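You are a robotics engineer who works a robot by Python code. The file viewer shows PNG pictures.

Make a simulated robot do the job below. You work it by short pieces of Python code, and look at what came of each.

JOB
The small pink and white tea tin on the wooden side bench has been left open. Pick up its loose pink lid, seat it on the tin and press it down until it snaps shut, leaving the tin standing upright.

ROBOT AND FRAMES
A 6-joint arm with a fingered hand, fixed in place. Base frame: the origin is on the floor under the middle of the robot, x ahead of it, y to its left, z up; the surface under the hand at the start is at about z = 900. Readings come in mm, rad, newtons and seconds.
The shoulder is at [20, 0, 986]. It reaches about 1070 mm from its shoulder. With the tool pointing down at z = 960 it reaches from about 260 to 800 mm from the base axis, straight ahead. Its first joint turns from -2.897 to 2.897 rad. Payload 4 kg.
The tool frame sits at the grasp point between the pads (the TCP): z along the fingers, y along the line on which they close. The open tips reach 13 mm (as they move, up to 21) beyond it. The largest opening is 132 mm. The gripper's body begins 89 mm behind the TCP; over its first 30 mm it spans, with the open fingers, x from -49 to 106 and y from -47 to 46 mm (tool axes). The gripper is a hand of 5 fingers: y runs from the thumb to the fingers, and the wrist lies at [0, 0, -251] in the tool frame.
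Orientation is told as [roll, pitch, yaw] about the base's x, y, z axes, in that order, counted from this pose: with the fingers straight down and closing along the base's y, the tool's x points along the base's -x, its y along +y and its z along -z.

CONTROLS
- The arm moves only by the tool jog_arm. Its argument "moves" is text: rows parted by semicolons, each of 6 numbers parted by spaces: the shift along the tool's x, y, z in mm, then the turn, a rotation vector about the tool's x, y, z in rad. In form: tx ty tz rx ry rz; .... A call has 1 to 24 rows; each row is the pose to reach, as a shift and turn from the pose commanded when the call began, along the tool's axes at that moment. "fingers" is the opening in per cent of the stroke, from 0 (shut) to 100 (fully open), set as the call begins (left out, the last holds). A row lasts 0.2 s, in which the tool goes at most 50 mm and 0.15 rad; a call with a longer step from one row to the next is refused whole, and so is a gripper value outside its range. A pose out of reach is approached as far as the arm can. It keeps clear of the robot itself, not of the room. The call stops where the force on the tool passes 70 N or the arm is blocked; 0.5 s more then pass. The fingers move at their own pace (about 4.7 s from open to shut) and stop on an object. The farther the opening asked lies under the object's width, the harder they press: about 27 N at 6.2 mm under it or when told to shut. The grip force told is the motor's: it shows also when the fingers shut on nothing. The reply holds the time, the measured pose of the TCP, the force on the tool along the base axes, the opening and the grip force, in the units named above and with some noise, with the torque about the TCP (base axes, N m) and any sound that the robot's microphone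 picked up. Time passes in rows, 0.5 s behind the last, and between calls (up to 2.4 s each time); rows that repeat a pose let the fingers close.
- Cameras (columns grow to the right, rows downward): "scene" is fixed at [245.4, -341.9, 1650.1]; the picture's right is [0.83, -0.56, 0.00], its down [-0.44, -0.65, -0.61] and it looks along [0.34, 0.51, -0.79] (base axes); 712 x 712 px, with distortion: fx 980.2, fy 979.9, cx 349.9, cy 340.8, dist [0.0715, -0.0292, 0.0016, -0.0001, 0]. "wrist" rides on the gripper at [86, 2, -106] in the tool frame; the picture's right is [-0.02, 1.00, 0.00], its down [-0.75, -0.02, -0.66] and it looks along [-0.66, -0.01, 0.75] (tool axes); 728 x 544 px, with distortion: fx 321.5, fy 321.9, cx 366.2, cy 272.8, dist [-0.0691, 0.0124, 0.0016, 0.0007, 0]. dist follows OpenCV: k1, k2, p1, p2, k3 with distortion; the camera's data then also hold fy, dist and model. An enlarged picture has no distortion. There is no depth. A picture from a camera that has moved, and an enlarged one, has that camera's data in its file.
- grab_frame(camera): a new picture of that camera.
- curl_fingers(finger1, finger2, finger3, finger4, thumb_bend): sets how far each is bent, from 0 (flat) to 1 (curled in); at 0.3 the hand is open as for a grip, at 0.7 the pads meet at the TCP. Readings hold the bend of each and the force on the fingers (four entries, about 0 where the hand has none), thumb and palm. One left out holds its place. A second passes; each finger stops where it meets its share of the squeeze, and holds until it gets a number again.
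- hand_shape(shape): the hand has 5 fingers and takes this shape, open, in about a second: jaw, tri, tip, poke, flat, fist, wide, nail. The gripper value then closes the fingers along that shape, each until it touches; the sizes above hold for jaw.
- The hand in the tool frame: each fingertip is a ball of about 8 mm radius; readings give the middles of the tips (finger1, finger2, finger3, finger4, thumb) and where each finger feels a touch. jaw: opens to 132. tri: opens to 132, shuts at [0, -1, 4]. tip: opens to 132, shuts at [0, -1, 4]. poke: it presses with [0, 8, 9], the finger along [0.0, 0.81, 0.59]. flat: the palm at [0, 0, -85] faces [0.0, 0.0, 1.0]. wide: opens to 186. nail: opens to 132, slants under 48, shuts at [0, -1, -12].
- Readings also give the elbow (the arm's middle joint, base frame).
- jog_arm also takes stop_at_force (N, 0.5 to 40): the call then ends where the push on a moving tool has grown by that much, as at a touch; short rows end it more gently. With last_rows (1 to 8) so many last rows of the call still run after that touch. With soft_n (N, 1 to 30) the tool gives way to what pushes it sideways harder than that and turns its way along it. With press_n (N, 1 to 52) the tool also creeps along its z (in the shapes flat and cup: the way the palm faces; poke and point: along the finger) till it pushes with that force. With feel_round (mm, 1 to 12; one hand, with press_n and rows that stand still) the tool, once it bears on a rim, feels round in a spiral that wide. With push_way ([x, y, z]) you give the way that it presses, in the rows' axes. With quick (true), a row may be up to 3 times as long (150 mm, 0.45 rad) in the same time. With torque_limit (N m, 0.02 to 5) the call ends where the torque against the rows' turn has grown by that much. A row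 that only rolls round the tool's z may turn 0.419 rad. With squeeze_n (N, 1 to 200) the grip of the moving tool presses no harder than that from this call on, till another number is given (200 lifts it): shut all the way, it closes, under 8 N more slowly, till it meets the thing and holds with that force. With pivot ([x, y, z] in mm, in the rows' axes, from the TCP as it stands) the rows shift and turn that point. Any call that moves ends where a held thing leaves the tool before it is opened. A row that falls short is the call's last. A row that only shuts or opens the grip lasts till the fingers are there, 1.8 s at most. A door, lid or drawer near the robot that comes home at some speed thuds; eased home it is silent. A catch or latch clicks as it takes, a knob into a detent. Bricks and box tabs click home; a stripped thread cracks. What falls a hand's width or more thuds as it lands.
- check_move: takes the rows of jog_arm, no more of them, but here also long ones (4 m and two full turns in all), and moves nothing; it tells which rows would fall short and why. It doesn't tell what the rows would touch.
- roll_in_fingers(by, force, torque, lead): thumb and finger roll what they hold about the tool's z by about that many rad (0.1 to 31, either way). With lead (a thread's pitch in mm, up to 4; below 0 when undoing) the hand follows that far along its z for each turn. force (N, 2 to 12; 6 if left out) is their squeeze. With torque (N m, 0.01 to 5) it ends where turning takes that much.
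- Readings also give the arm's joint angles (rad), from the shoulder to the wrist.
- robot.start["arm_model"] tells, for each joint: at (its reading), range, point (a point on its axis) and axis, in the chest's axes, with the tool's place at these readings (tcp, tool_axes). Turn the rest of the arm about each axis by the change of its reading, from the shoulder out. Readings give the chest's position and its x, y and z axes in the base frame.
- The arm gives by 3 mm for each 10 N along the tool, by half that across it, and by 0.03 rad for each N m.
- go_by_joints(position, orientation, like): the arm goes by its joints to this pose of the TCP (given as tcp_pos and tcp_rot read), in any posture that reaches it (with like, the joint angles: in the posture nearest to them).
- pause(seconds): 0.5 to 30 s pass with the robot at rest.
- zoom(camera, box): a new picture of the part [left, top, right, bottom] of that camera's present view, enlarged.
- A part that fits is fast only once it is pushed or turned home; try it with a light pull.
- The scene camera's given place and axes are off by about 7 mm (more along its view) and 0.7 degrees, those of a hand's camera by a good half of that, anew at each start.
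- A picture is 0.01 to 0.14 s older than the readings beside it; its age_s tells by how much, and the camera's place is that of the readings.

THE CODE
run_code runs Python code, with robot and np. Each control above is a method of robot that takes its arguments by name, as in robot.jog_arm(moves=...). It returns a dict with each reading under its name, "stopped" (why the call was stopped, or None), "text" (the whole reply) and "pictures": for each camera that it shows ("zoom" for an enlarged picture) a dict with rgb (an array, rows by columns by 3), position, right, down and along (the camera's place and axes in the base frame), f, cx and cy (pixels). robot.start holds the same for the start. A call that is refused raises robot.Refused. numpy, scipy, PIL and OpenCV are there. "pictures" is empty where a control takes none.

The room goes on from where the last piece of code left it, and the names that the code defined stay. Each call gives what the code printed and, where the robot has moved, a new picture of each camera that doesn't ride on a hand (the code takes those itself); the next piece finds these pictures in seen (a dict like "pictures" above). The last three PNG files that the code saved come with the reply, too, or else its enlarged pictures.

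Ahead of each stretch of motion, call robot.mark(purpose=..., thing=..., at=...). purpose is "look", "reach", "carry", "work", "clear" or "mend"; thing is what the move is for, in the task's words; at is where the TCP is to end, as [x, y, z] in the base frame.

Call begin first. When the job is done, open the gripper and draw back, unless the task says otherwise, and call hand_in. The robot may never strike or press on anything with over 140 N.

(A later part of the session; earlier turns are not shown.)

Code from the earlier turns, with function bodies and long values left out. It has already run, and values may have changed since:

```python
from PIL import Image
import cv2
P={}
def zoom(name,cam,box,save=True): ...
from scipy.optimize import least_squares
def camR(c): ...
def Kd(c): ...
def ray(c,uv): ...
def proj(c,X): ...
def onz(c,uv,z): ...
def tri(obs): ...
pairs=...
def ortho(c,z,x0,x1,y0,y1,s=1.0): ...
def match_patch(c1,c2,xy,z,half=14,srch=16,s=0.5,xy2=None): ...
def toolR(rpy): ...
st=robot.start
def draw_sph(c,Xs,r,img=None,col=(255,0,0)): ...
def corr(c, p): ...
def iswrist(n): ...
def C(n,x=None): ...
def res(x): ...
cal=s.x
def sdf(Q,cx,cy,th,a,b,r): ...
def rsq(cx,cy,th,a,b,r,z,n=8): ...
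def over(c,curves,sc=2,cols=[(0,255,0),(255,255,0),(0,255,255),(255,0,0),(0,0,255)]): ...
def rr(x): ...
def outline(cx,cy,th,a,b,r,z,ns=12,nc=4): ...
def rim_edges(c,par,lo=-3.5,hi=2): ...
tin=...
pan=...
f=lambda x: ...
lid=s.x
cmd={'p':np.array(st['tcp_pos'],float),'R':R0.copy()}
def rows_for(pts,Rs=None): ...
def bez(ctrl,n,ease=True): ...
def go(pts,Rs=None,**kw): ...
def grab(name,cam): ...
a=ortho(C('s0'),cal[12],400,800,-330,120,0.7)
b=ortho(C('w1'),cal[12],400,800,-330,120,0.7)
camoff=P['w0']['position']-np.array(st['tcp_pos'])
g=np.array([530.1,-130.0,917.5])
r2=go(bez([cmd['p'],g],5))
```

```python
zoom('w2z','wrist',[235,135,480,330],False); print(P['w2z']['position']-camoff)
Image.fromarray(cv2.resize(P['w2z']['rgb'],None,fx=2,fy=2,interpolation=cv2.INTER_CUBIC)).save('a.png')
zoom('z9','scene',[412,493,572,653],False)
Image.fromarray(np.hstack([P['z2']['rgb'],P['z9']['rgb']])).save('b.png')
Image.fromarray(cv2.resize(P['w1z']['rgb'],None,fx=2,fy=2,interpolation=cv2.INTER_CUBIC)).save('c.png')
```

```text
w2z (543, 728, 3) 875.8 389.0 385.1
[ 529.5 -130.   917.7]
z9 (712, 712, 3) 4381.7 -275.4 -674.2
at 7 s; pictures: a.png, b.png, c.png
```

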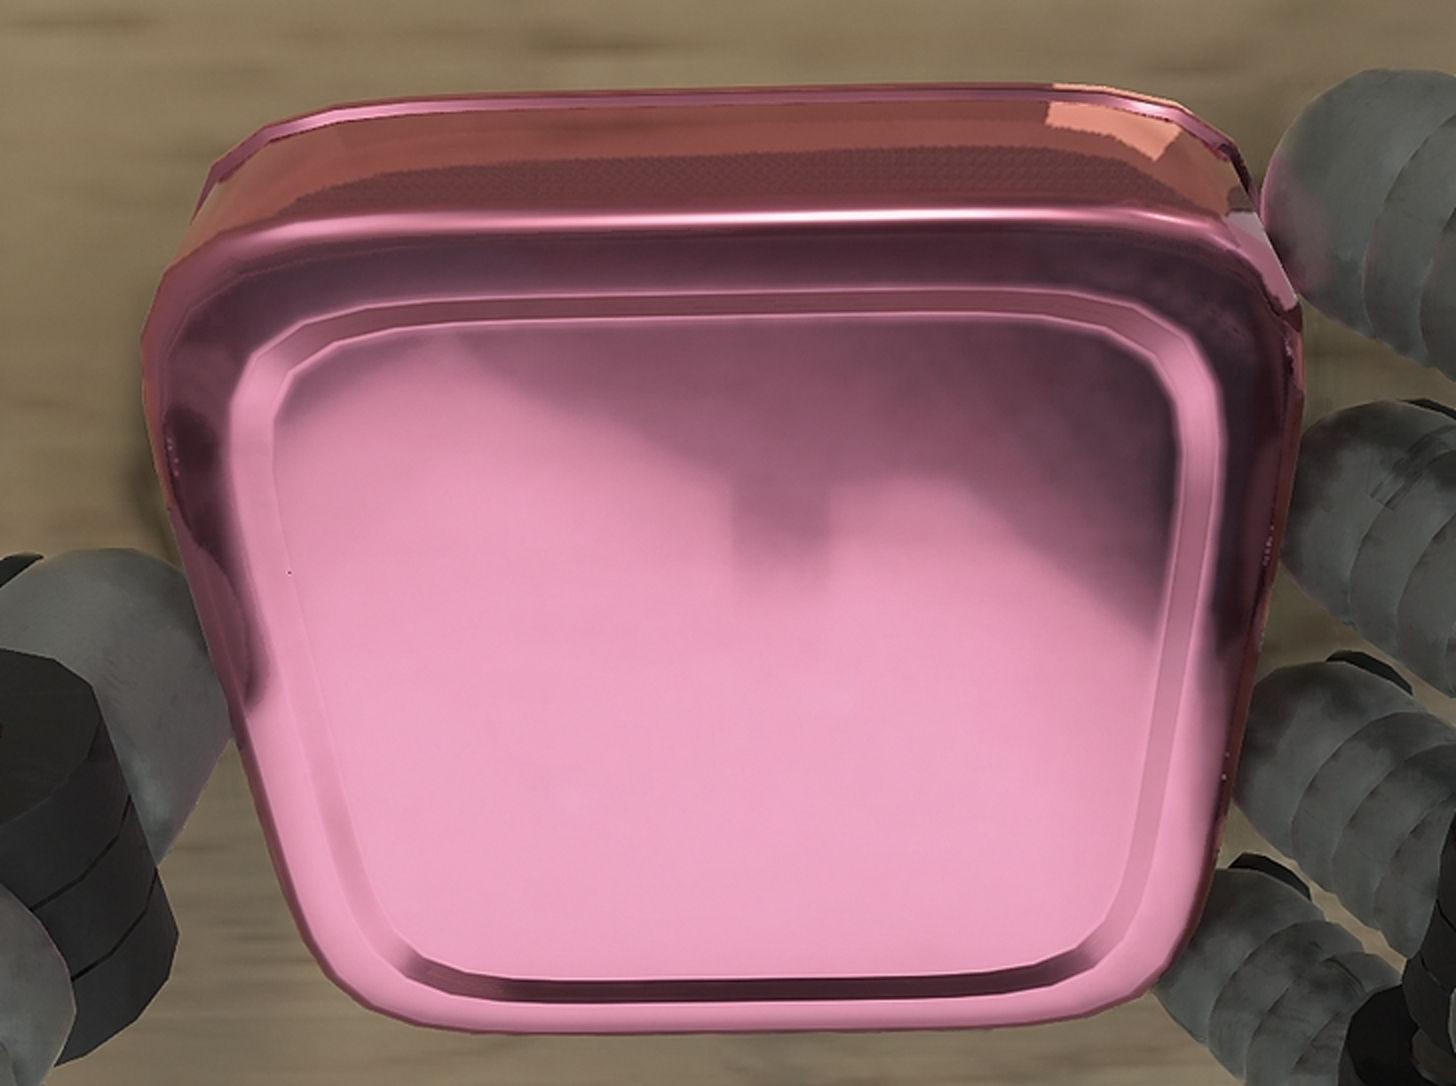

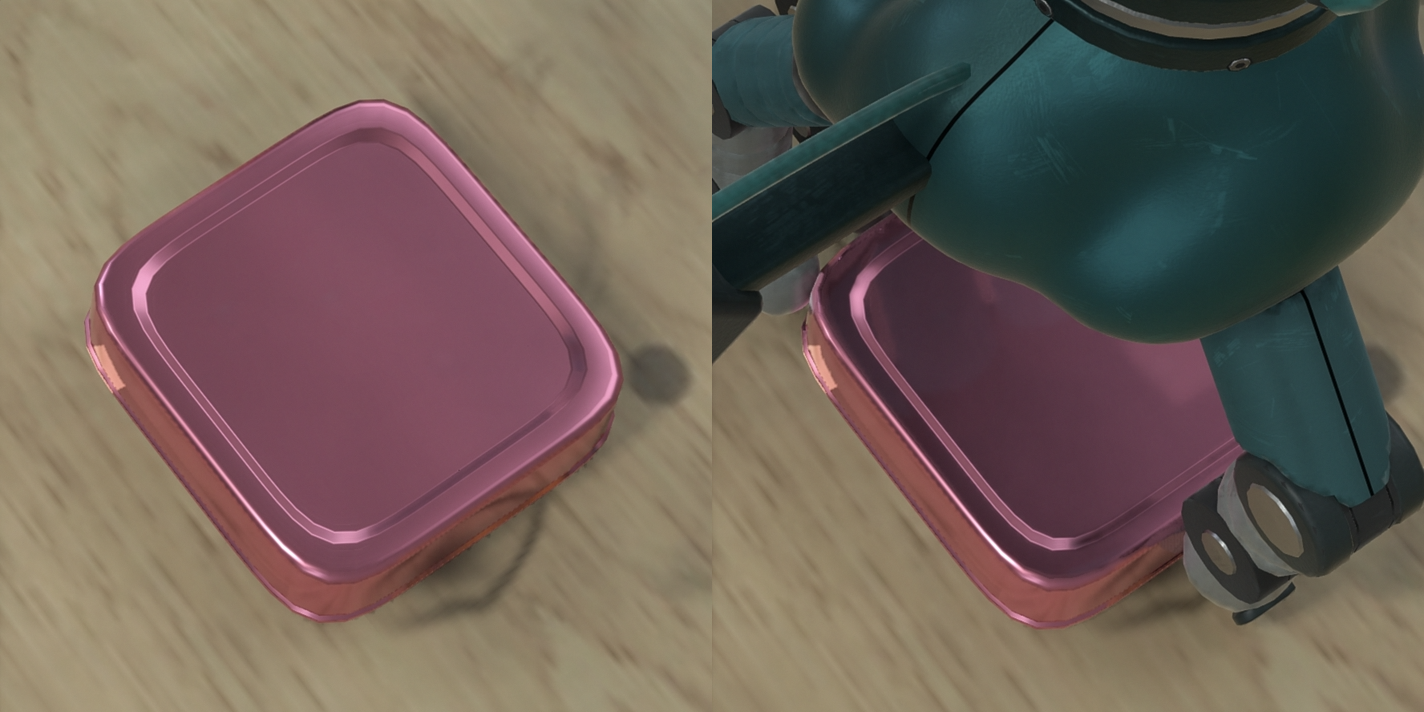

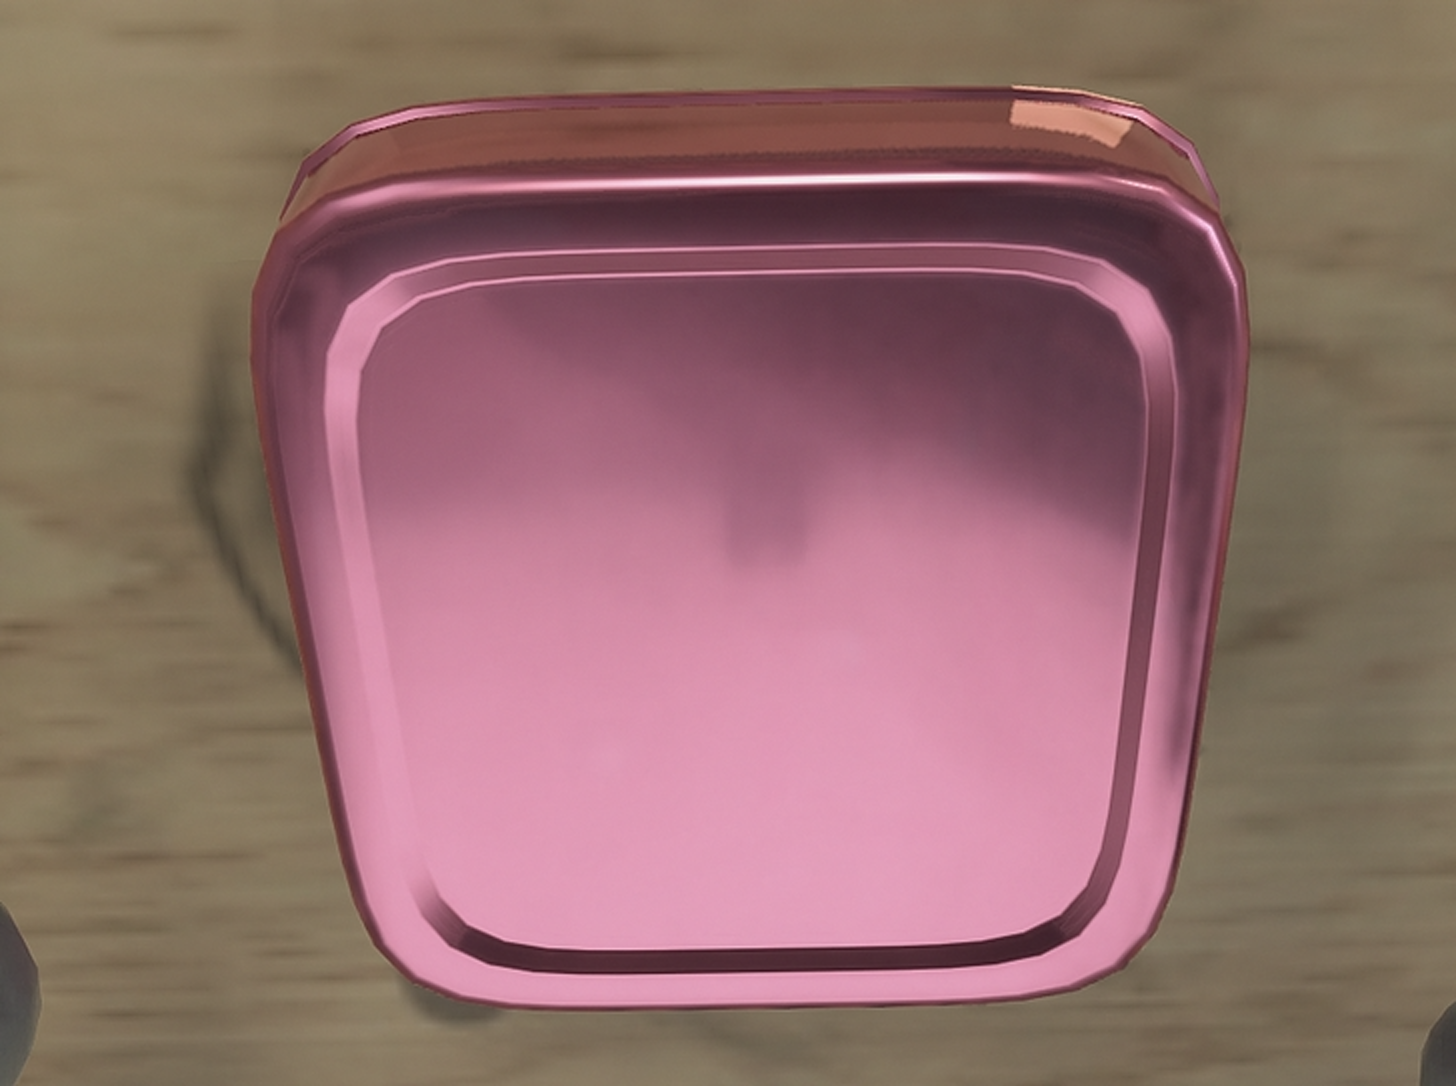

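```python
pan['w2z']=(np.array([(500,322),(730,316),(950,312),(1180,480),(1165,620),(1145,780),(560,979),(760,978),(940,974),(282,520),(310,660),(345,800),(291,372),(333,342),(400,327),(1108,326),(1154,354),(1175,402),(1103,928),(1068,954),(1010,969),(412,942),(452,965)])+0.5)/2-0.5
for z in (917,918,919,920):
    s=least_squares(lambda x:sdf(onz(C('w2z'),pan['w2z'],z),*x),lid[:6],loss='soft_l1',f_scale=0.3); rel=np.r_[s.x[:2],z]-(P['w2z']['position']-camoff); print(z,s.x,np.degrees(s.x[2]),'rel tcp',rel)
    if z==918: lidrel=rel
assert np.abs(lidrel[:2]).max()<3
h=np.array([610.1-lidrel[0],50.2-lidrel[1],1042])
path=bez([cmd['p'],cmd['p']+[0,0,150],[560,-60,1090],[h[0],h[1],1090],h],14); print(path)
robot.mark(purpose='carry',thing='pink lid',at=[float(h[0]),float(h[1]),1030])
r4=go(path)
grab('w3','wrist'); grab('s3','scene'); zoom('z10','scene',[360,235,540,435]); zoom('w3z','wrist',[235,135,480,330],False)
Image.fromarray(over(C('w3'),[rsq(*tin)])).save('a.png')
```

```text
917 [ 531.22 -131.78    0.01   62.63   62.99   11.6 ] 0.4264010336885039 rel tcp [ 1.72 -1.78 -0.7 ]
918 [ 530.41 -131.74    0.01   62.03   62.38   11.49] 0.42716773986051293 rel tcp [ 0.91 -1.74  0.3 ]
919 [ 529.61 -131.69    0.01   61.42   61.77   11.37] 0.4279349665701303 rel tcp [ 0.11 -1.69  1.3 ]
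920 [ 528.8  -131.65    0.01   60.82   61.16   11.26] 0.42871837943856933 rel tcp [-0.7  -1.65  2.3 ]
[[ 530.11 -129.98  921.48]
 [ 530.23 -129.69  933.2 ]
 [ 530.79 -128.4   952.04]
 [ 532.38 -124.68  976.81]
 [ 536.   -116.25 1005.4 ]
 [ 542.88 -100.31 1033.94]
 [ 553.44  -75.9  1056.9 ]
 [ 566.31  -46.25 1070.79]
 [ 579.49  -15.97 1076.14]
 [ 591.48   11.5  1074.71]
 [ 601.12   33.53 1067.74]
 [ 607.14   47.28 1056.54]
 [ 609.05   51.64 1045.96]
 [ 609.19   51.94 1042.  ]]
t: 10.2
tcp_pos: [607.5, 50.5, 1042.1]
tcp_rot: [0.0, -0.001, 0.001]
wrist_force: [1.0, 0.2, 0.3]
moment: [-0.01, 0.0, 0.0]
width: 72.6
grip_force: 26.7
shape: jaw
bend: [0.5, 0.48, 0.48, 0.5, 0.47]
finger forces: [7.2, 6.5, 6.5, 7.5, 27.7, 0.0]
fingertips: [[35.5, 40.5, 5.1], [12.2, 44.9, 4.4], [-12.0, 44.6, 4.5], [-35.3, 41.4, 5.5], [-0.3, -49.1, 2.3]]
touch: [[33.4, 35.1, 4.5], [10.5, 38.5, 5.5], [-12.3, 38.5, 5.1], [-33.5, 36.2, 5.1], [-0.5, -43.1, 1.9]]
joint angles: [-0.086, 0.463, 0.0, 1.447, 0.0, 1.23, -1.485]
elbow: [257.9, 20.7, 1374.1]
joints allow a turn about the tool's z of: [4.363, -1.396]
chest position: [-0.2, 2.1, 986.1]
chest axes: [[1.0, 0.0, 0.0], [0.0, 1.0, 0.0], [0.0, 0.0, 1.0]]
z10 (712, 712, 3) 3491.4 0.2 376.7
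w3z (543, 728, 3) 875.8 389.0 385.1
at 10 s; pictures: scene, z10.png, a.png
```

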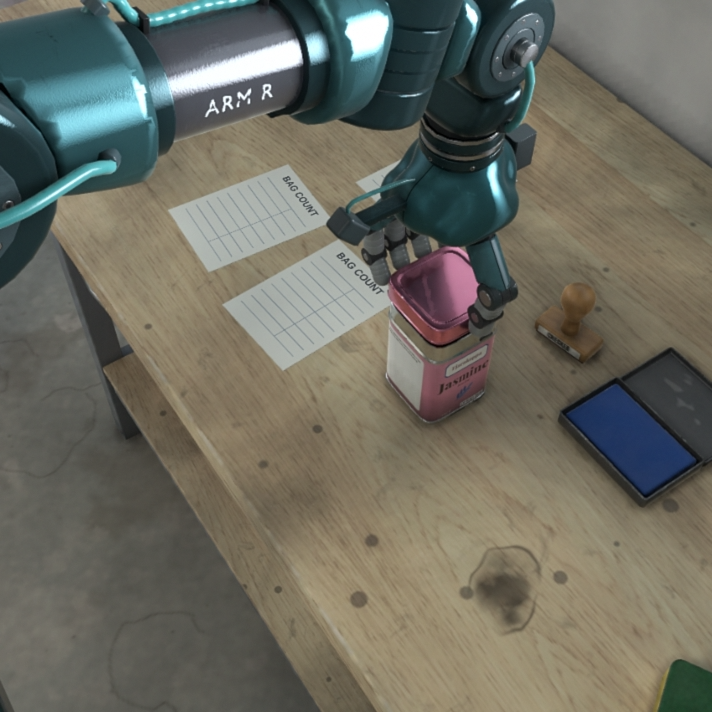

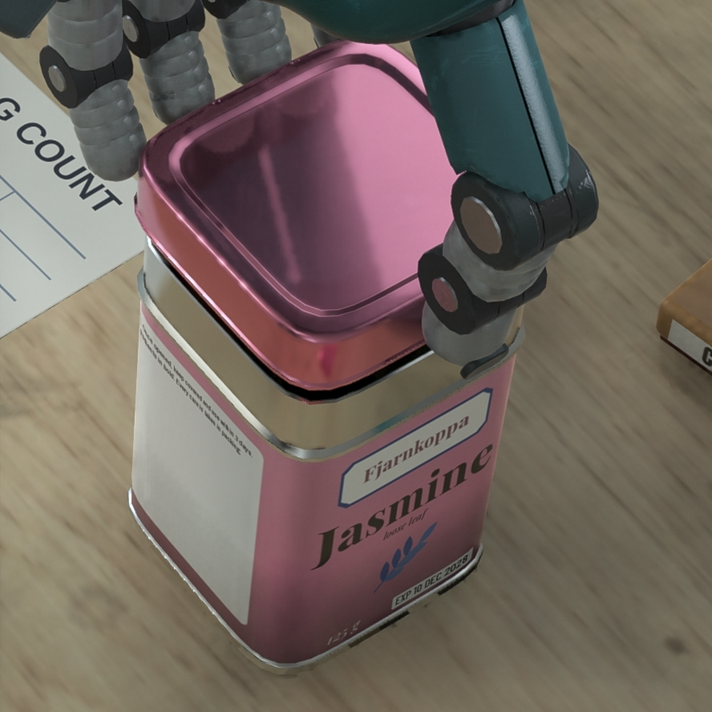

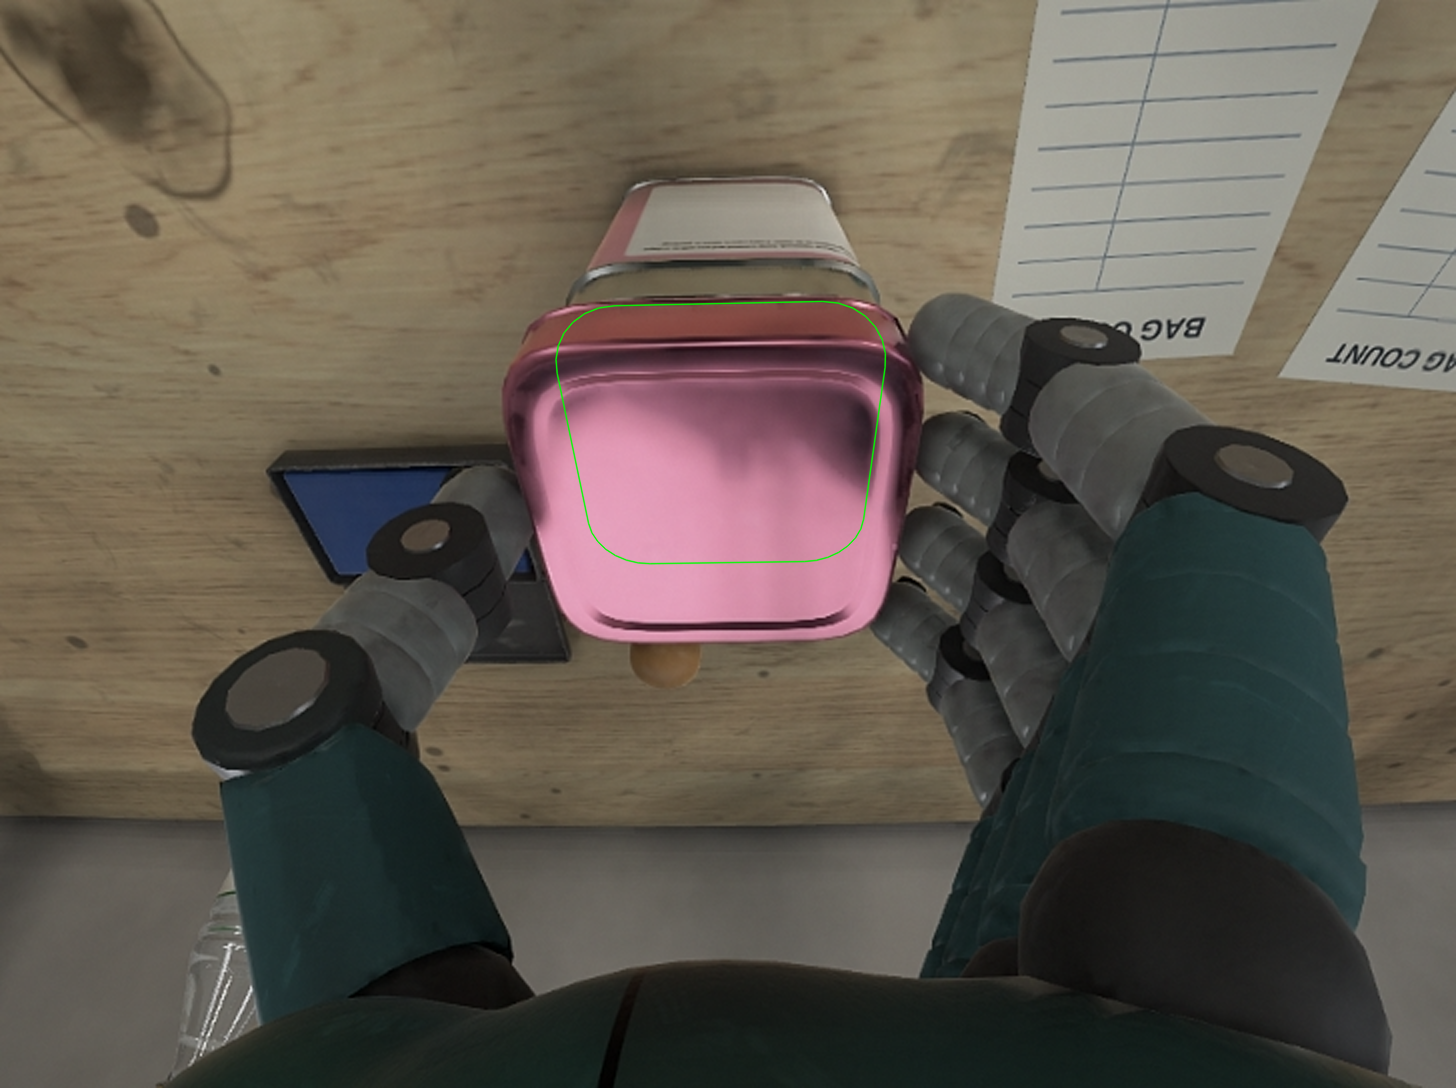

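```python
print(P['w3']['position']-camoff, cmd['p'])
zoom('z11','scene',[380,240,505,370],False); zoom('w3y','wrist',[250,70,470,220],False)
Image.fromarray(over(C('z11'),[])).save('a.png'); Image.fromarray(over(C('w3y'),[])).save('b.png')
M3=[]
fe=[onz(C(a[0]),a[1],cal[12])[0,:2] for a,b in pairs[:10]]+[(637,-167),(578,-163),(643,151),(520,183),(610,187),(560,186),(840,67),(528,-130),(520,-100),(660,-35),(490,69),(600,220)]
for xy in fe:
    m=match_patch(C('s3' if xy[1]<-50 else 's0'),C('w3'),xy,cal[12],half=12,srch=5); print(np.array(xy),None if m is None else (round(float(m[2]),2),np.array(m[3])))
    if m is not None and m[2]>0.85: M3.append((xy,m[0],m[1]))
```

```text
[ 609.    51.  1041.2] [ 609.19   51.94 1042.  ]
z11 (712, 712, 3) 5370.7 -150.8 552.1
w3y (543, 728, 3) 1025.0 385.3 691.7
[491.33 245.59] None
[498.75 141.98] None
[638.59 256.18] (0.99, array([-0.54, -0.86]))
[508.45 395.95] None
[501.66 292.21] None
[648.42 282.15] (0.99, array([-0.57, -0.78]))
[702.9  318.41] None
[707.05 214.69] (0.35, array([-2.42, -2.42]))
[850.42 323.74] None
[854.11 219.66] None
[ 637 -167] (0.97, array([-0.31,  0.22]))
[ 578 -163] (0.99, array([-0.18,  0.23]))
[643 151] (0.28, array([-3.3 , -2.13]))
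[520 183] (0.22, array([-3.37, -0.58]))
[610 187] (0.85, array([-0.42, -0.42]))
[560 186] (0.8, array([-0.25, -0.39]))
[840  67] (0.98, array([-1.14, -0.02]))
[ 528 -130] (0.99, array([ 0.21, -0.34]))
[ 520 -100] None
[660 -35] None
[490  69] None
[600 220] (0.86, array([-0.51,  0.87]))
at 10 s; pictures: a.png, b.png
```

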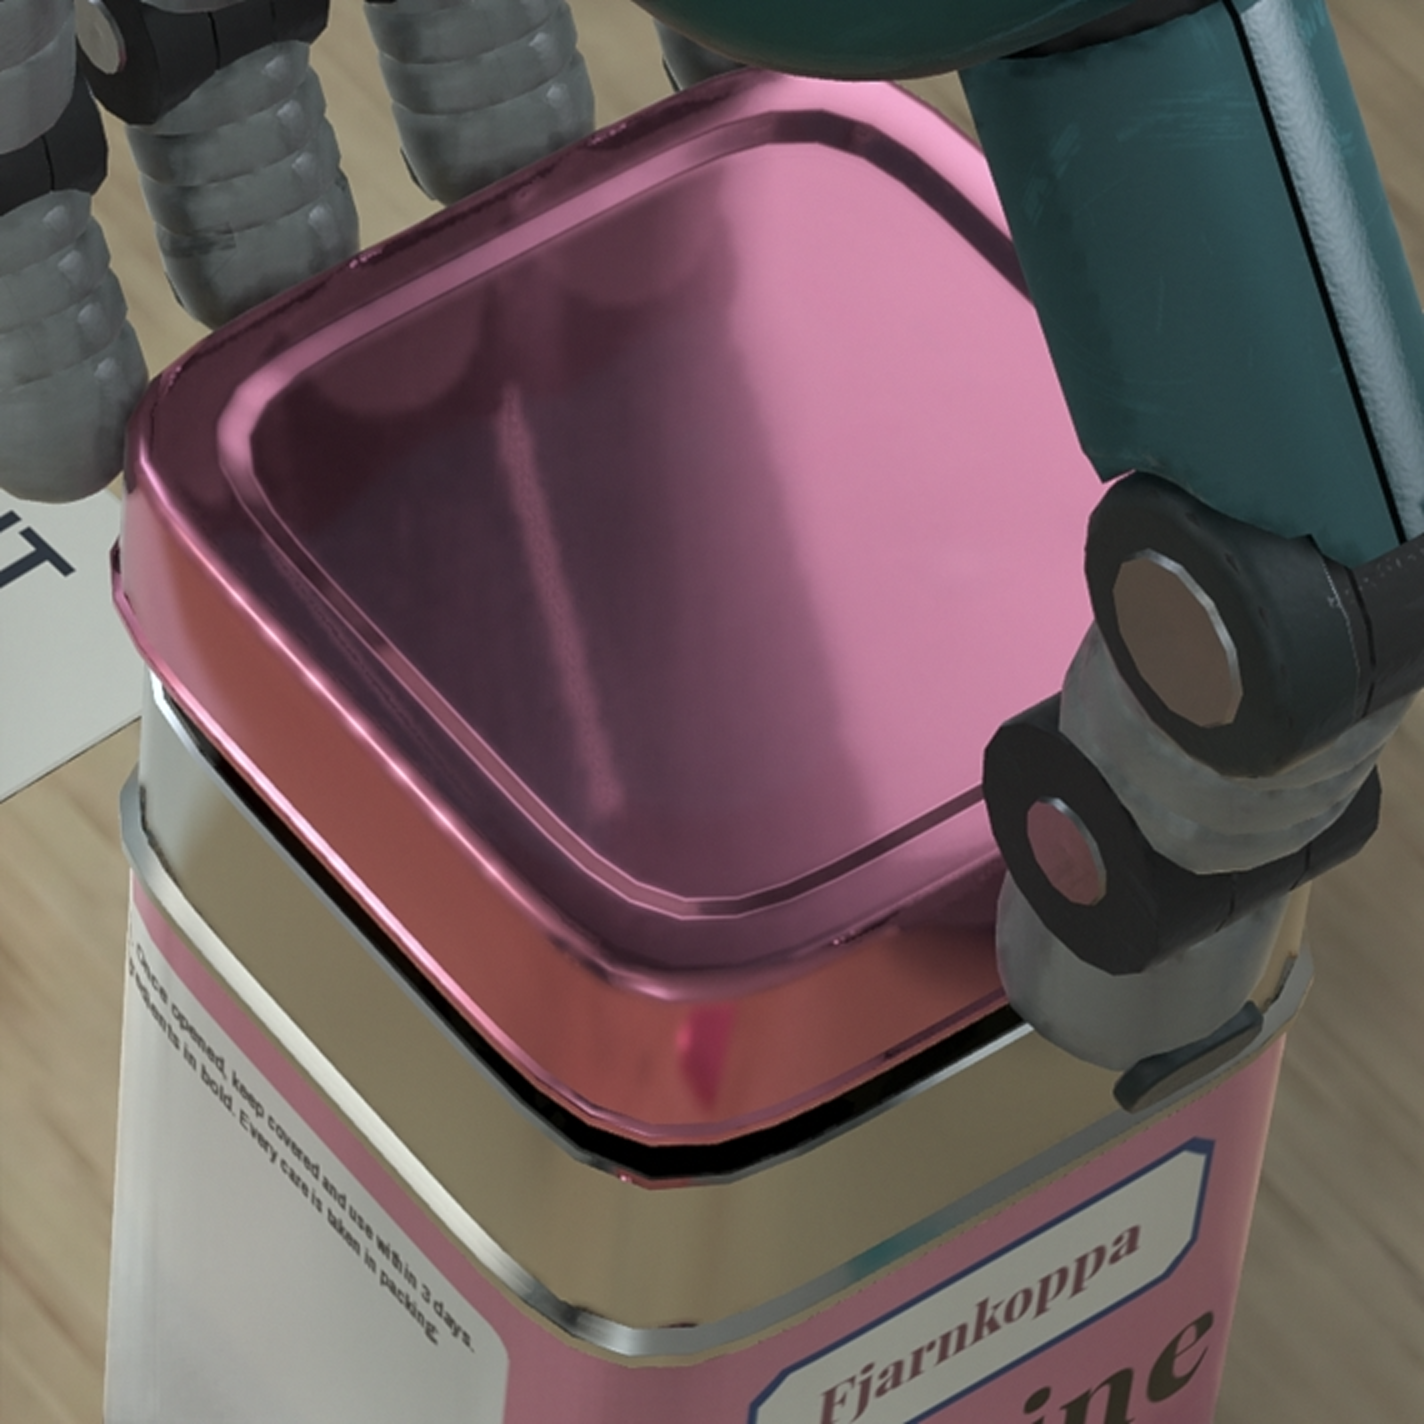

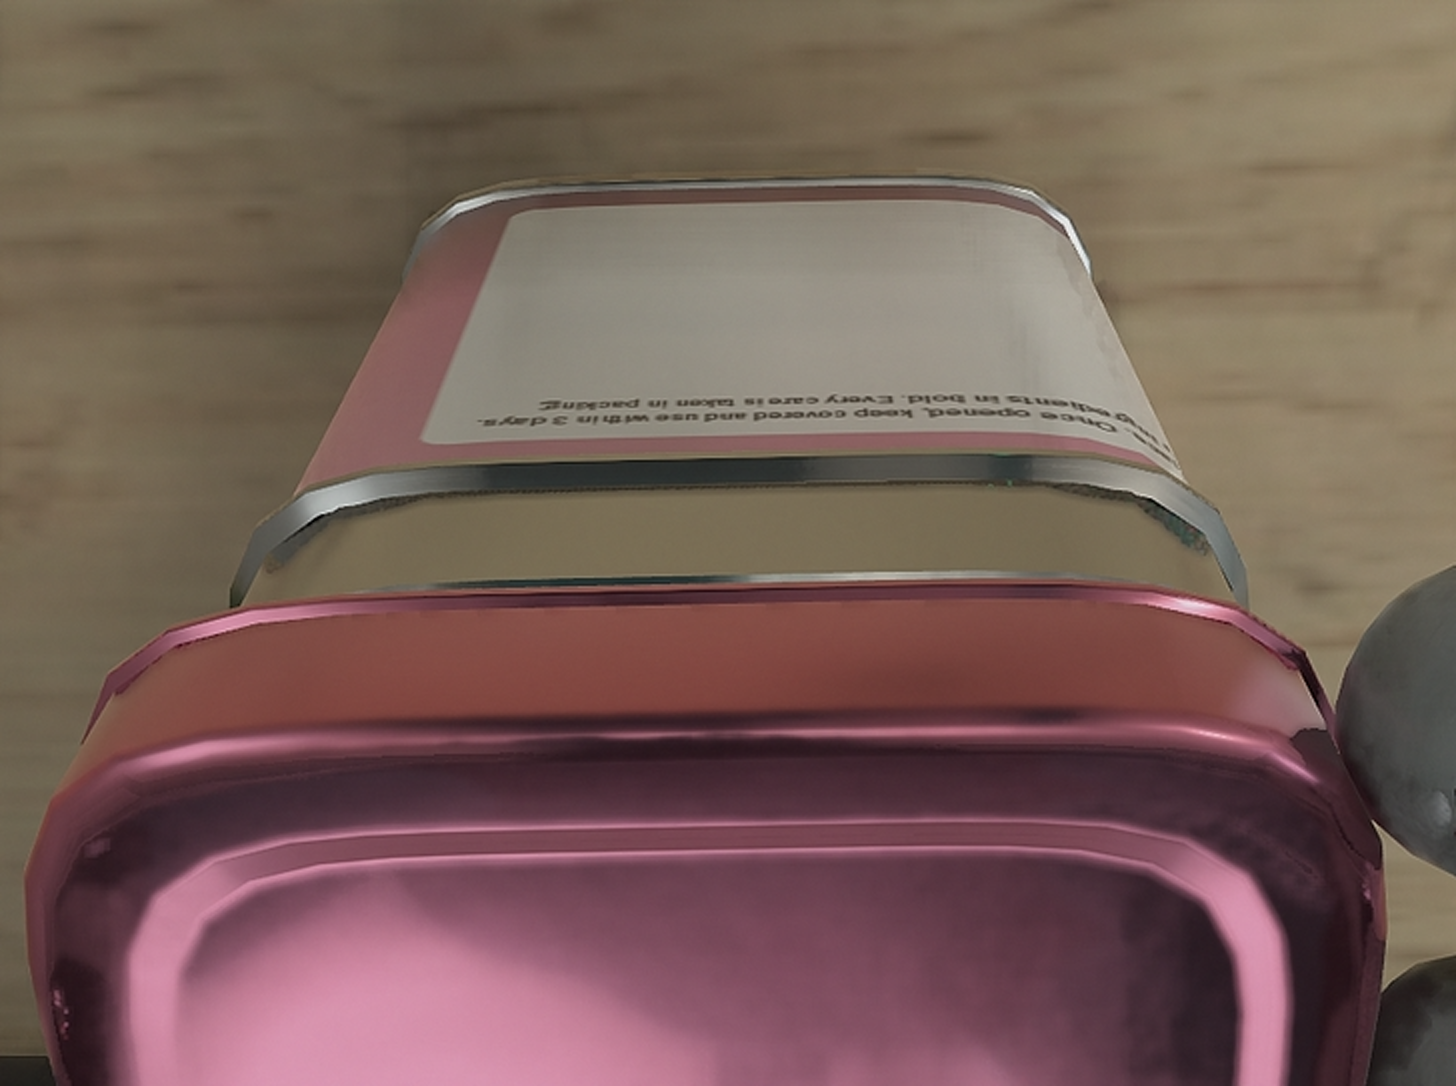

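```python
h2=lambda a:(np.array(a,float)+0.5)/2-0.5
def shifted(c,d): c=dict(c); c['position']=c['position']+d; return c
good=[m for m in M3 if tuple(m[0])!=(600,220)]
s=least_squares(lambda d:np.concatenate([onz(shifted(C('w3'),d),m[2],cal[12])[0,:2]-m[0] for m in good]),np.zeros(3)); d3=s.x; print('d3',d3,s.fun)
pan['z11']=h2([(400,319),(520,255),(640,192),(720,155),(775,142),(822,143),(868,160),(915,193),(970,246),(1020,294),(960,790),(880,838),(810,872),(745,895),(688,898),(638,878),(588,840),(500,750),(420,665),(330,570),(280,515),(253,470),(252,430),(280,392),(330,359)])
pan['w3z']=pan['w2z']
cams={'z11':C('z11'),'w3z':shifted(C('w3z'),d3),'w3y':shifted(C('w3y'),d3)}
def onplane(c,uv,x):
    r=ray(c,uv); n=np.array([-x[7],-x[8],1]); p0=np.array([x[0],x[1],x[6]]); t=((p0-c['position'])@n)/(r@n); return c['position']+r*t[:,None]
f=lambda x:np.concatenate([sdf(onplane(cams[n],pan[n],x),*x[:6]) for n in('z11','w3z')]+[[(x[3]-x[4])*2]])
s=least_squares(f,[610,50,0,62,62,11.5,1042,0,0],loss='soft_l1',f_scale=0.2); print('lid6',s.x,np.degrees(s.x[[2,7,8]]),np.std(s.fun))
s=least_squares(lambda x:f(np.r_[x,0,0]),[610,50,0,62,62,11.5,1042],loss='soft_l1',f_scale=0.2); print('lid',s.x,np.degrees(s.x[2]),np.std(s.fun)); lidh=s.x
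bead={'w3y':h2([(231,593),(254,530),(297,492),(356,472),(450,463),(600,458),(750,455),(900,452),(1030,451),(1110,455),(1170,472),(1216,508),(1245,572)]),
'z11':h2([(121,800),(124,840),(160,905),(260,1022),(380,1160),(490,1285),(560,1340),(615,1364),(680,1366),(760,1340),(900,1272),(1050,1190),(1200,1104),(1285,1035),(1310,985)])}
s=least_squares(lambda x:np.concatenate([sdf(onz(cams[n],bead[n],x[5]),x[0],x[1],x[2],x[3],x[3],x[4]) for n in bead]),[611,50,0,76,16,995],loss='soft_l1',f_scale=0.2); print('bead',s.x,np.degrees(s.x[2]),s.fun); bd=s.x
s=least_squares(lambda x:sdf(onz(cams['w3y'],bead['w3y'],bd[5]),x[0],x[1],x[2],bd[3],bd[3],x[3]),[611,50,0,16]); print('bead w',s.x,np.degrees(s.x[2]))
skirt={'w3y':h2([(82,740),(108,674),(163,631),(243,607),(400,596),(600,590),(800,585),(1000,582),(1150,587),(1235,603),(1300,645),(1334,712)]),
'z11':h2([(112,590),(140,650),(200,725),(300,840),(400,950),(520,1075),(590,1124),(650,1146),(715,1144),(800,1115),(900,1066),(990,1016)])}
s=least_squares(lambda x:np.concatenate([sdf(onz(cams[n],skirt[n],x[5]),x[0],x[1],x[2],x[3],x[3],x[4]) for n in skirt]),[611,50,0,77,16,1025],loss='soft_l1',f_scale=0.2); print('skirt',s.x,np.degrees(s.x[2]),s.fun); sk=s.x
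s=least_squares(lambda x:sdf(onz(cams['w3y'],skirt['w3y'],sk[5]),x[0],x[1],x[2],sk[3],sk[3],x[3]),[611,50,0,16]); print('skirt w',s.x,np.degrees(s.x[2]))
print('tin',tin)
cv=[rsq(*lidh),rsq(*sk[:4],sk[3],sk[4],sk[5]),rsq(*bd[:4],bd[3],bd[4],bd[5]),rsq(*tin)]
Image.fromarray(over(cams['z11'],cv)).save('a.png'); Image.fromarray(over(cams['w3y'],cv)).save('b.png')
```

```text
d3 [0.14 0.33 0.59] [-0.13 -0.04 -0.14  0.1   0.09  0.01  0.08  0.03 -0.24  0.34  0.35 -0.45]
lid6 [ 610.37   49.08    0.     61.82   61.89   11.24 1041.46   -0.     -0.01] [ 0.27 -0.05 -0.46] 0.45558762046162093
lid [ 610.17   48.94    0.01   61.55   61.59   11.   1041.72] 0.3591334974602872 0.4590553634521683
bead [611.75  50.23  -0.01  76.53  14.5  992.93] -0.31280944427848467 [-0.01  0.25  0.02 -0.38 -0.18  0.01  0.08  0.14  0.09  0.01  0.34  0.48  0.12 -0.08 -0.37 -0.49 -0.22 -0.05  0.02 -0.21  0.21 -0.02 -0.36  0.42  0.54  0.36
 -0.45 -0.3 ]
bead w [611.79  50.41   0.    13.94] 0.1320345770112258
skirt [ 610.6    49.05   -0.     79.14   15.03 1025.05] -0.14298288772111076 [-0.01  0.24 -0.09 -0.44 -0.12  0.04  0.14  0.13 -0.23  0.11  0.34 -0.06 -0.35 -0.46  0.03  0.32  0.32 -0.07 -0.12  0.28 -0.12 -0.38  0.1   0.08]
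skirt w [610.67  49.11   0.    14.7 ] 0.20163793840128236
tin [ 611.09   49.6     0.     71.58   71.61   14.61 1014.19]
at 10 s; pictures: a.png, b.png
```

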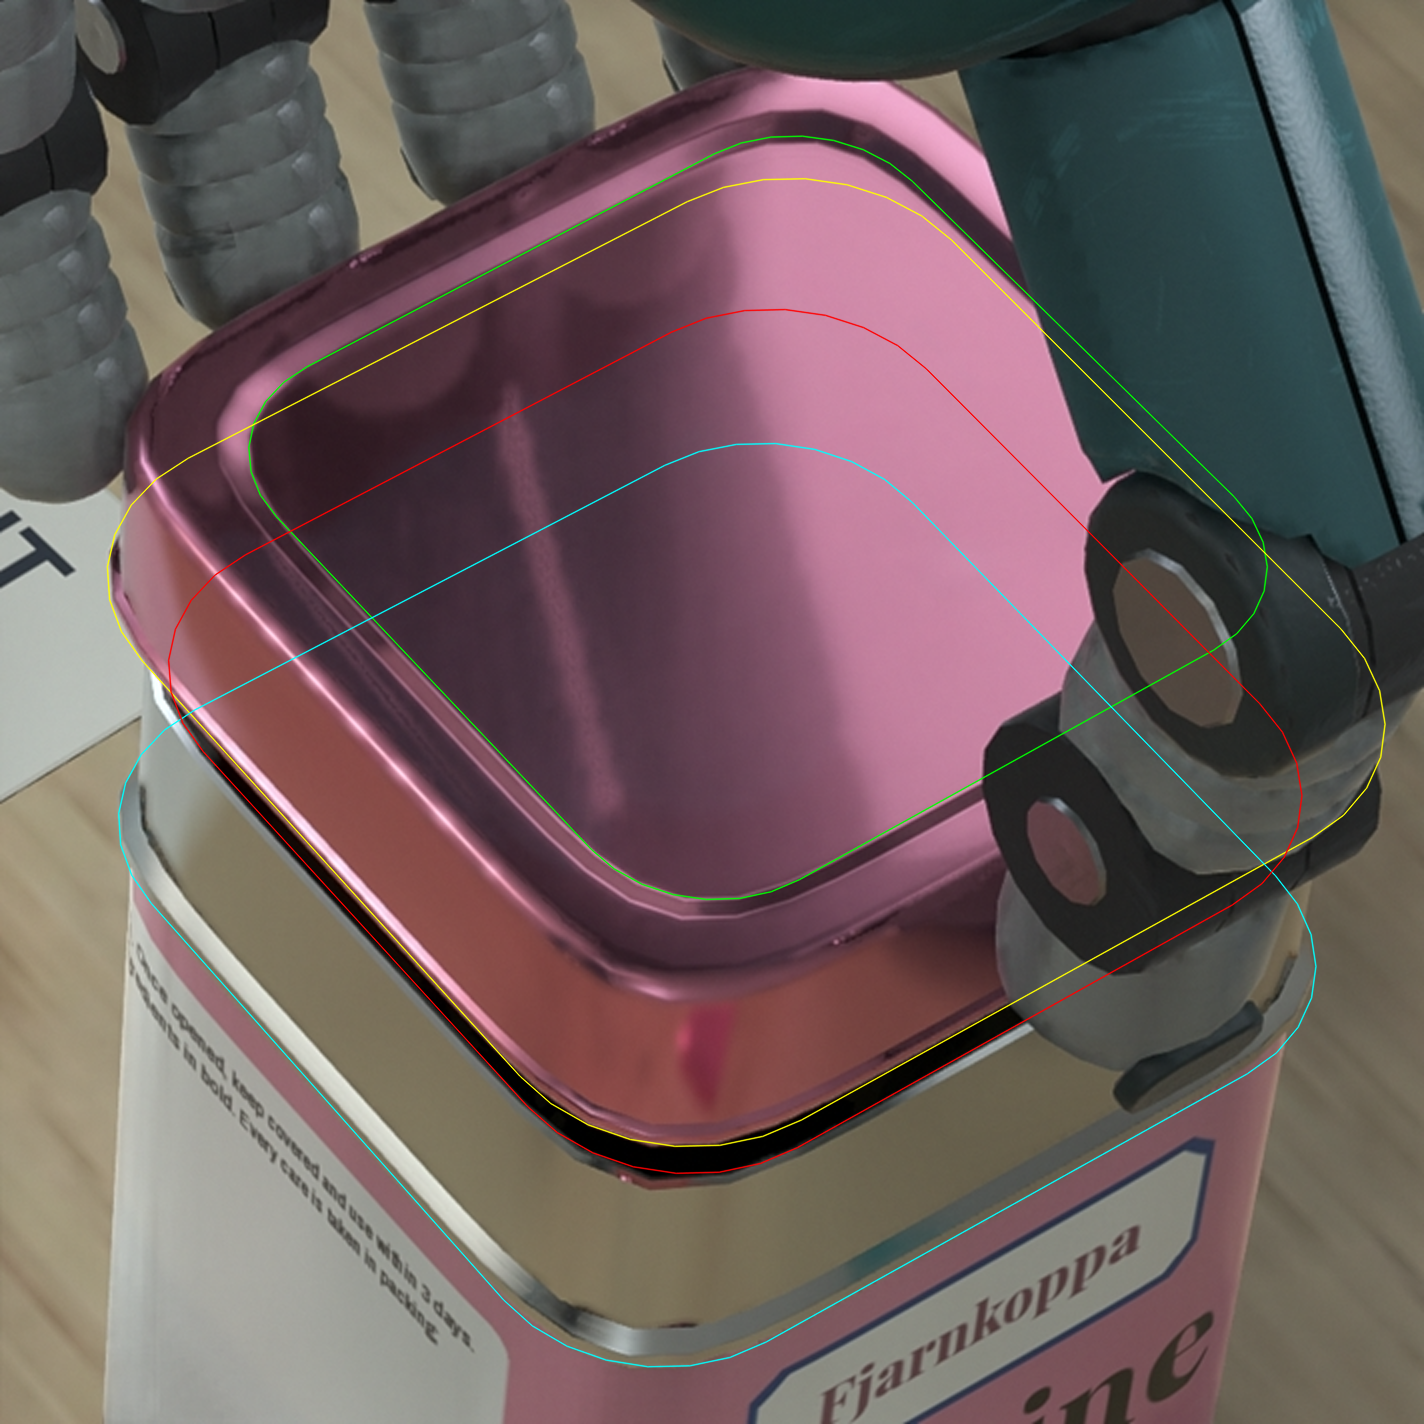

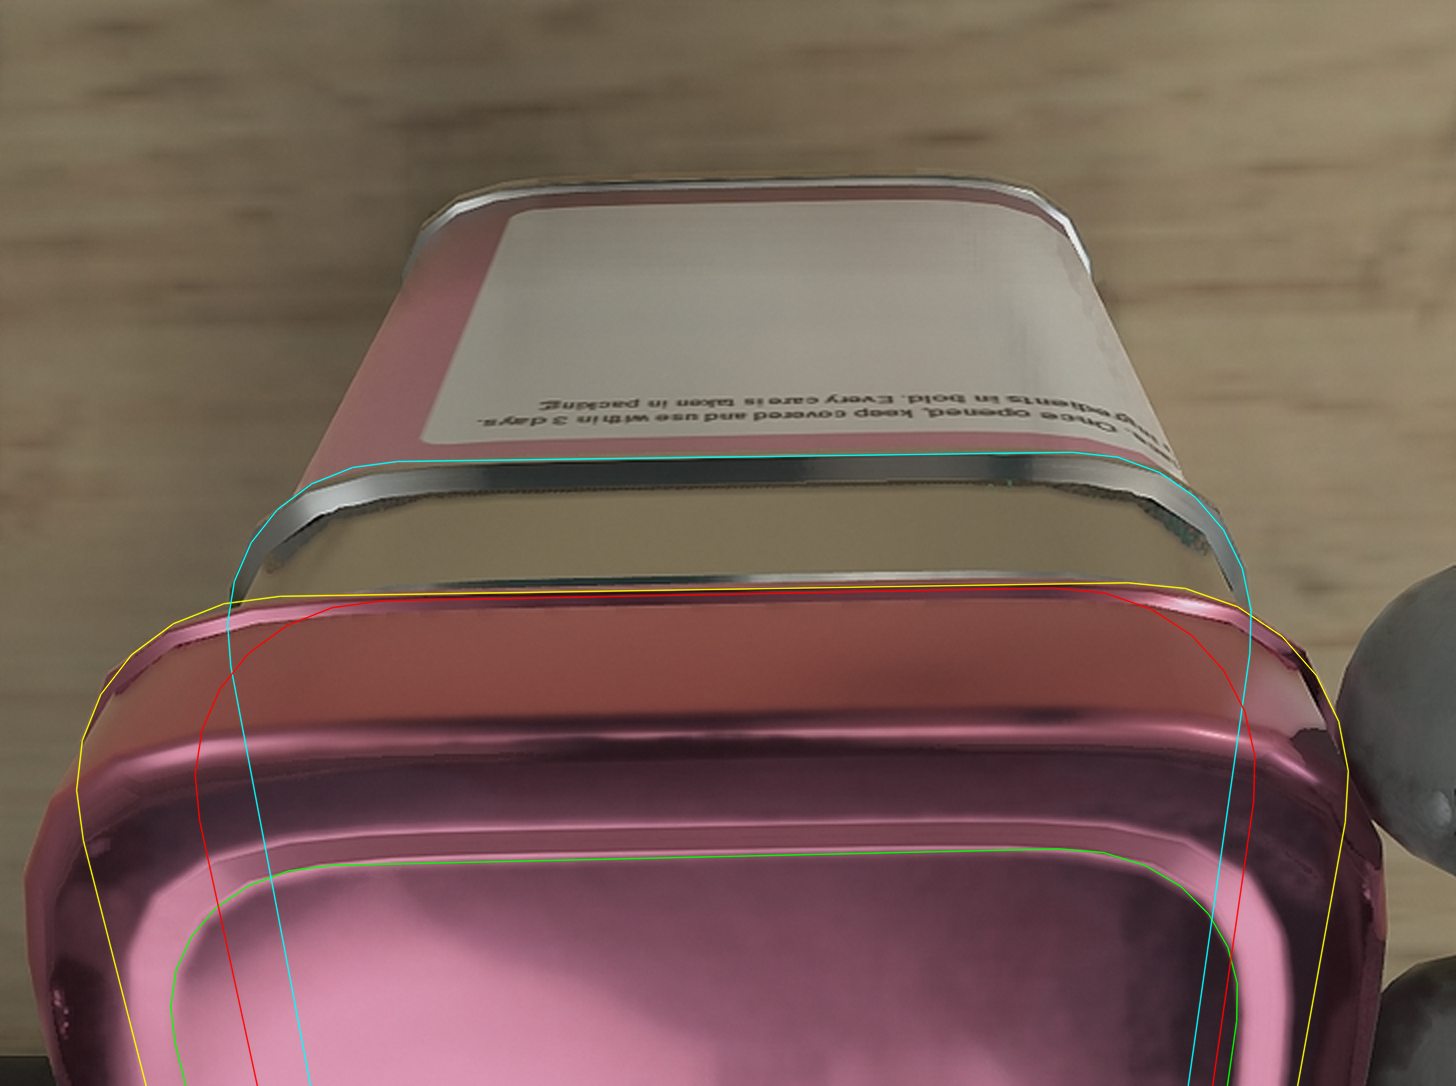

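```python
xy=cmd['p'][:2]+[0.9,1.0]
robot.mark(purpose='carry',thing='pink lid',at=[float(xy[0]),float(xy[1]),1015])
zs=[1038,1035]+list(np.arange(1033,1012,-2))
r5=go([[xy[0],xy[1],z] for z in zs],stop_at_force=5)
grab('w4','wrist'); zoom('z12','scene',[380,240,505,370]); zoom('w4y','wrist',[235,70,480,330]); print(P['w4']['position']-camoff)
```

```text
t: 13.6
tcp_pos: [609.3, 52.3, 1017.6]
tcp_rot: [0.0, -0.001, 0.001]
wrist_force: [0.3, 0.0, 0.7]
moment: [-0.02, -0.03, -0.02]
width: 72.6
grip_force: 27.1
shape: jaw
bend: [0.5, 0.48, 0.48, 0.5, 0.47]
finger forces: [7.4, 6.5, 6.6, 7.7, 28.2, 0.1]
fingertips: [[35.5, 40.5, 5.1], [12.2, 44.9, 4.4], [-12.0, 44.6, 4.5], [-35.3, 41.4, 5.5], [-0.3, -49.1, 2.3]]
touch: [[32.5, 34.7, 5.5], [11.4, 39.6, 5.7], [-12.2, 38.9, 5.5], [-32.4, 34.6, 5.1], [0.2, -43.0, 3.1]]
joint angles: [-0.089, 0.482, 0.0, 1.487, 0.002, 1.173, -1.484]
elbow: [267.0, 22.4, 1371.9]
joints allow a turn about the tool's z of: [4.363, -1.396]
chest position: [-0.2, 2.1, 986.1]
chest axes: [[1.0, 0.0, 0.0], [0.0, 1.0, 0.0], [0.0, 0.0, 1.0]]
stopped in row 13: the force on the tool changed by as much as was asked; the commanded pose now lies on the row's line, as far along as the tool got
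z12 (712, 712, 3) 5370.7 -150.8 552.1
w4y (543, 728, 3) 648.2 382.9 426.1
[ 610.3   52.6 1015.5]
at 14 s; pictures: scene, z12.png, w4y.png
```

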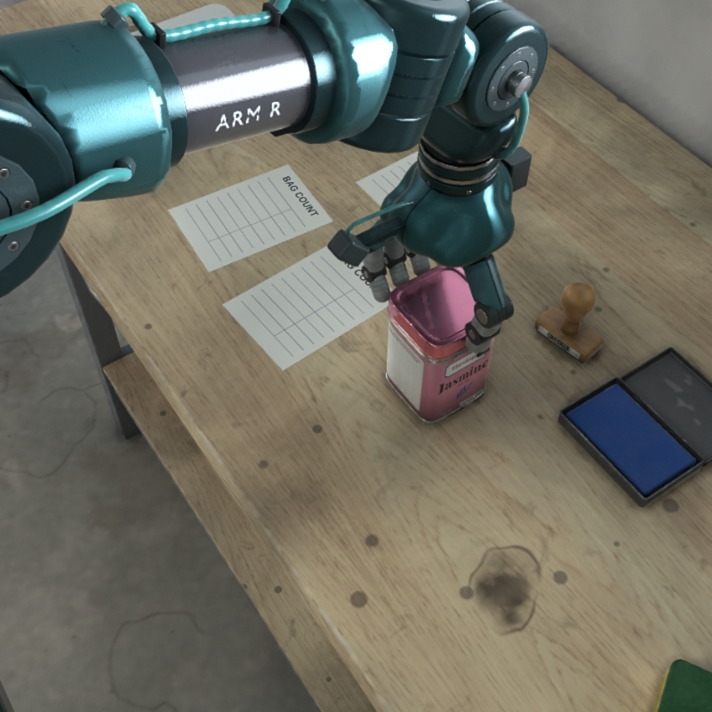

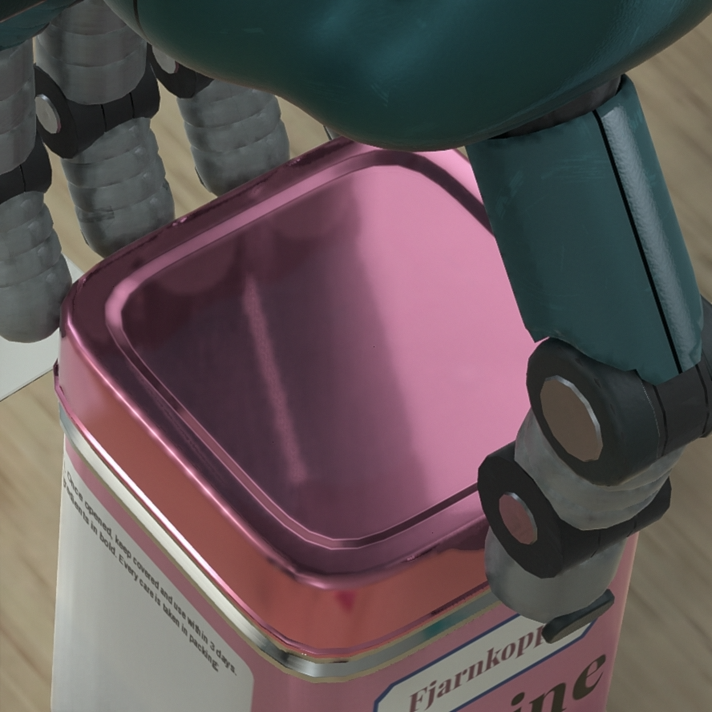

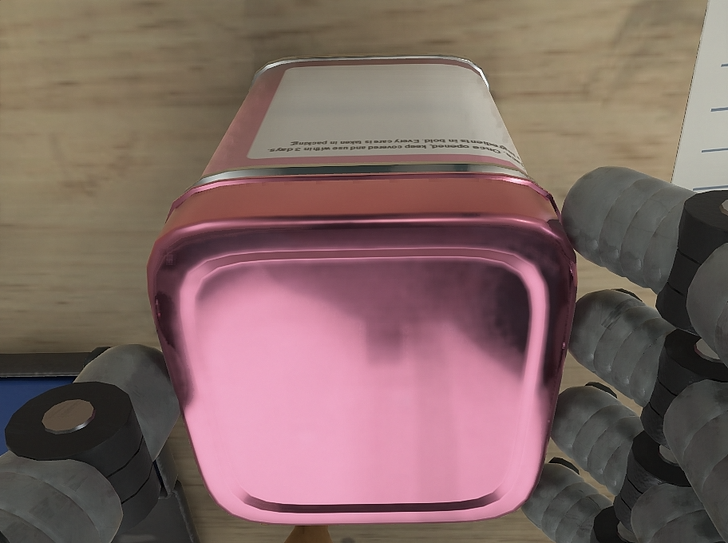

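```python
cmd['p']=np.array([xy[0],xy[1],1016.8])
robot.mark(purpose='work',thing='pink lid',at=[float(xy[0]),float(xy[1]),1013])
r6=go([cmd['p']-[0,0,d] for d in np.arange(1.5,15.1,1.5)],stop_at_force=38)
grab('w5','wrist'); zoom('z13','scene',[380,240,505,370]); zoom('w5y','wrist',[235,70,480,330]); print(P['w5']['position']-camoff)
```

```text
t: 15.9
tcp_pos: [609.8, 52.9, 1012.2]
tcp_rot: [0.002, -0.007, 0.002]
wrist_force: [-7.2, 0.6, 32.1]
moment: [0.03, 0.05, 0.02]
width: 72.2
grip_force: 27.4
shape: jaw
bend: [0.51, 0.48, 0.48, 0.51, 0.47]
finger forces: [8.1, 7.5, 7.6, 7.6, 29.7, 0.1]
fingertips: [[35.5, 40.5, 5.1], [11.4, 43.2, 4.9], [-11.9, 44.5, 5.1], [-34.4, 39.9, 5.2], [0.0, -49.8, 3.5]]
touch: [[32.8, 34.2, 4.7], [11.0, 38.1, 4.7], [-12.2, 38.4, 4.5], [-32.7, 34.9, 4.4], [-0.4, -43.1, 2.8]]
joint angles: [-0.089, 0.482, 0.0, 1.496, 0.002, 1.157, -1.484]
elbow: [267.0, 22.4, 1371.9]
joints allow a turn about the tool's z of: [4.363, -1.396]
chest position: [-0.6, 2.1, 986.1]
chest axes: [[1.0, 0.0, 0.0005], [0.0, 1.0, 0.0], [-0.0005, 0.0, 1.0]]
heard: snap
z13 (712, 712, 3) 5370.7 -150.8 552.1
w5y (543, 728, 3) 648.2 382.9 426.1
[ 610.7   53.4 1013.7]
at 16 s; pictures: scene, z13.png, w5y.png
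```

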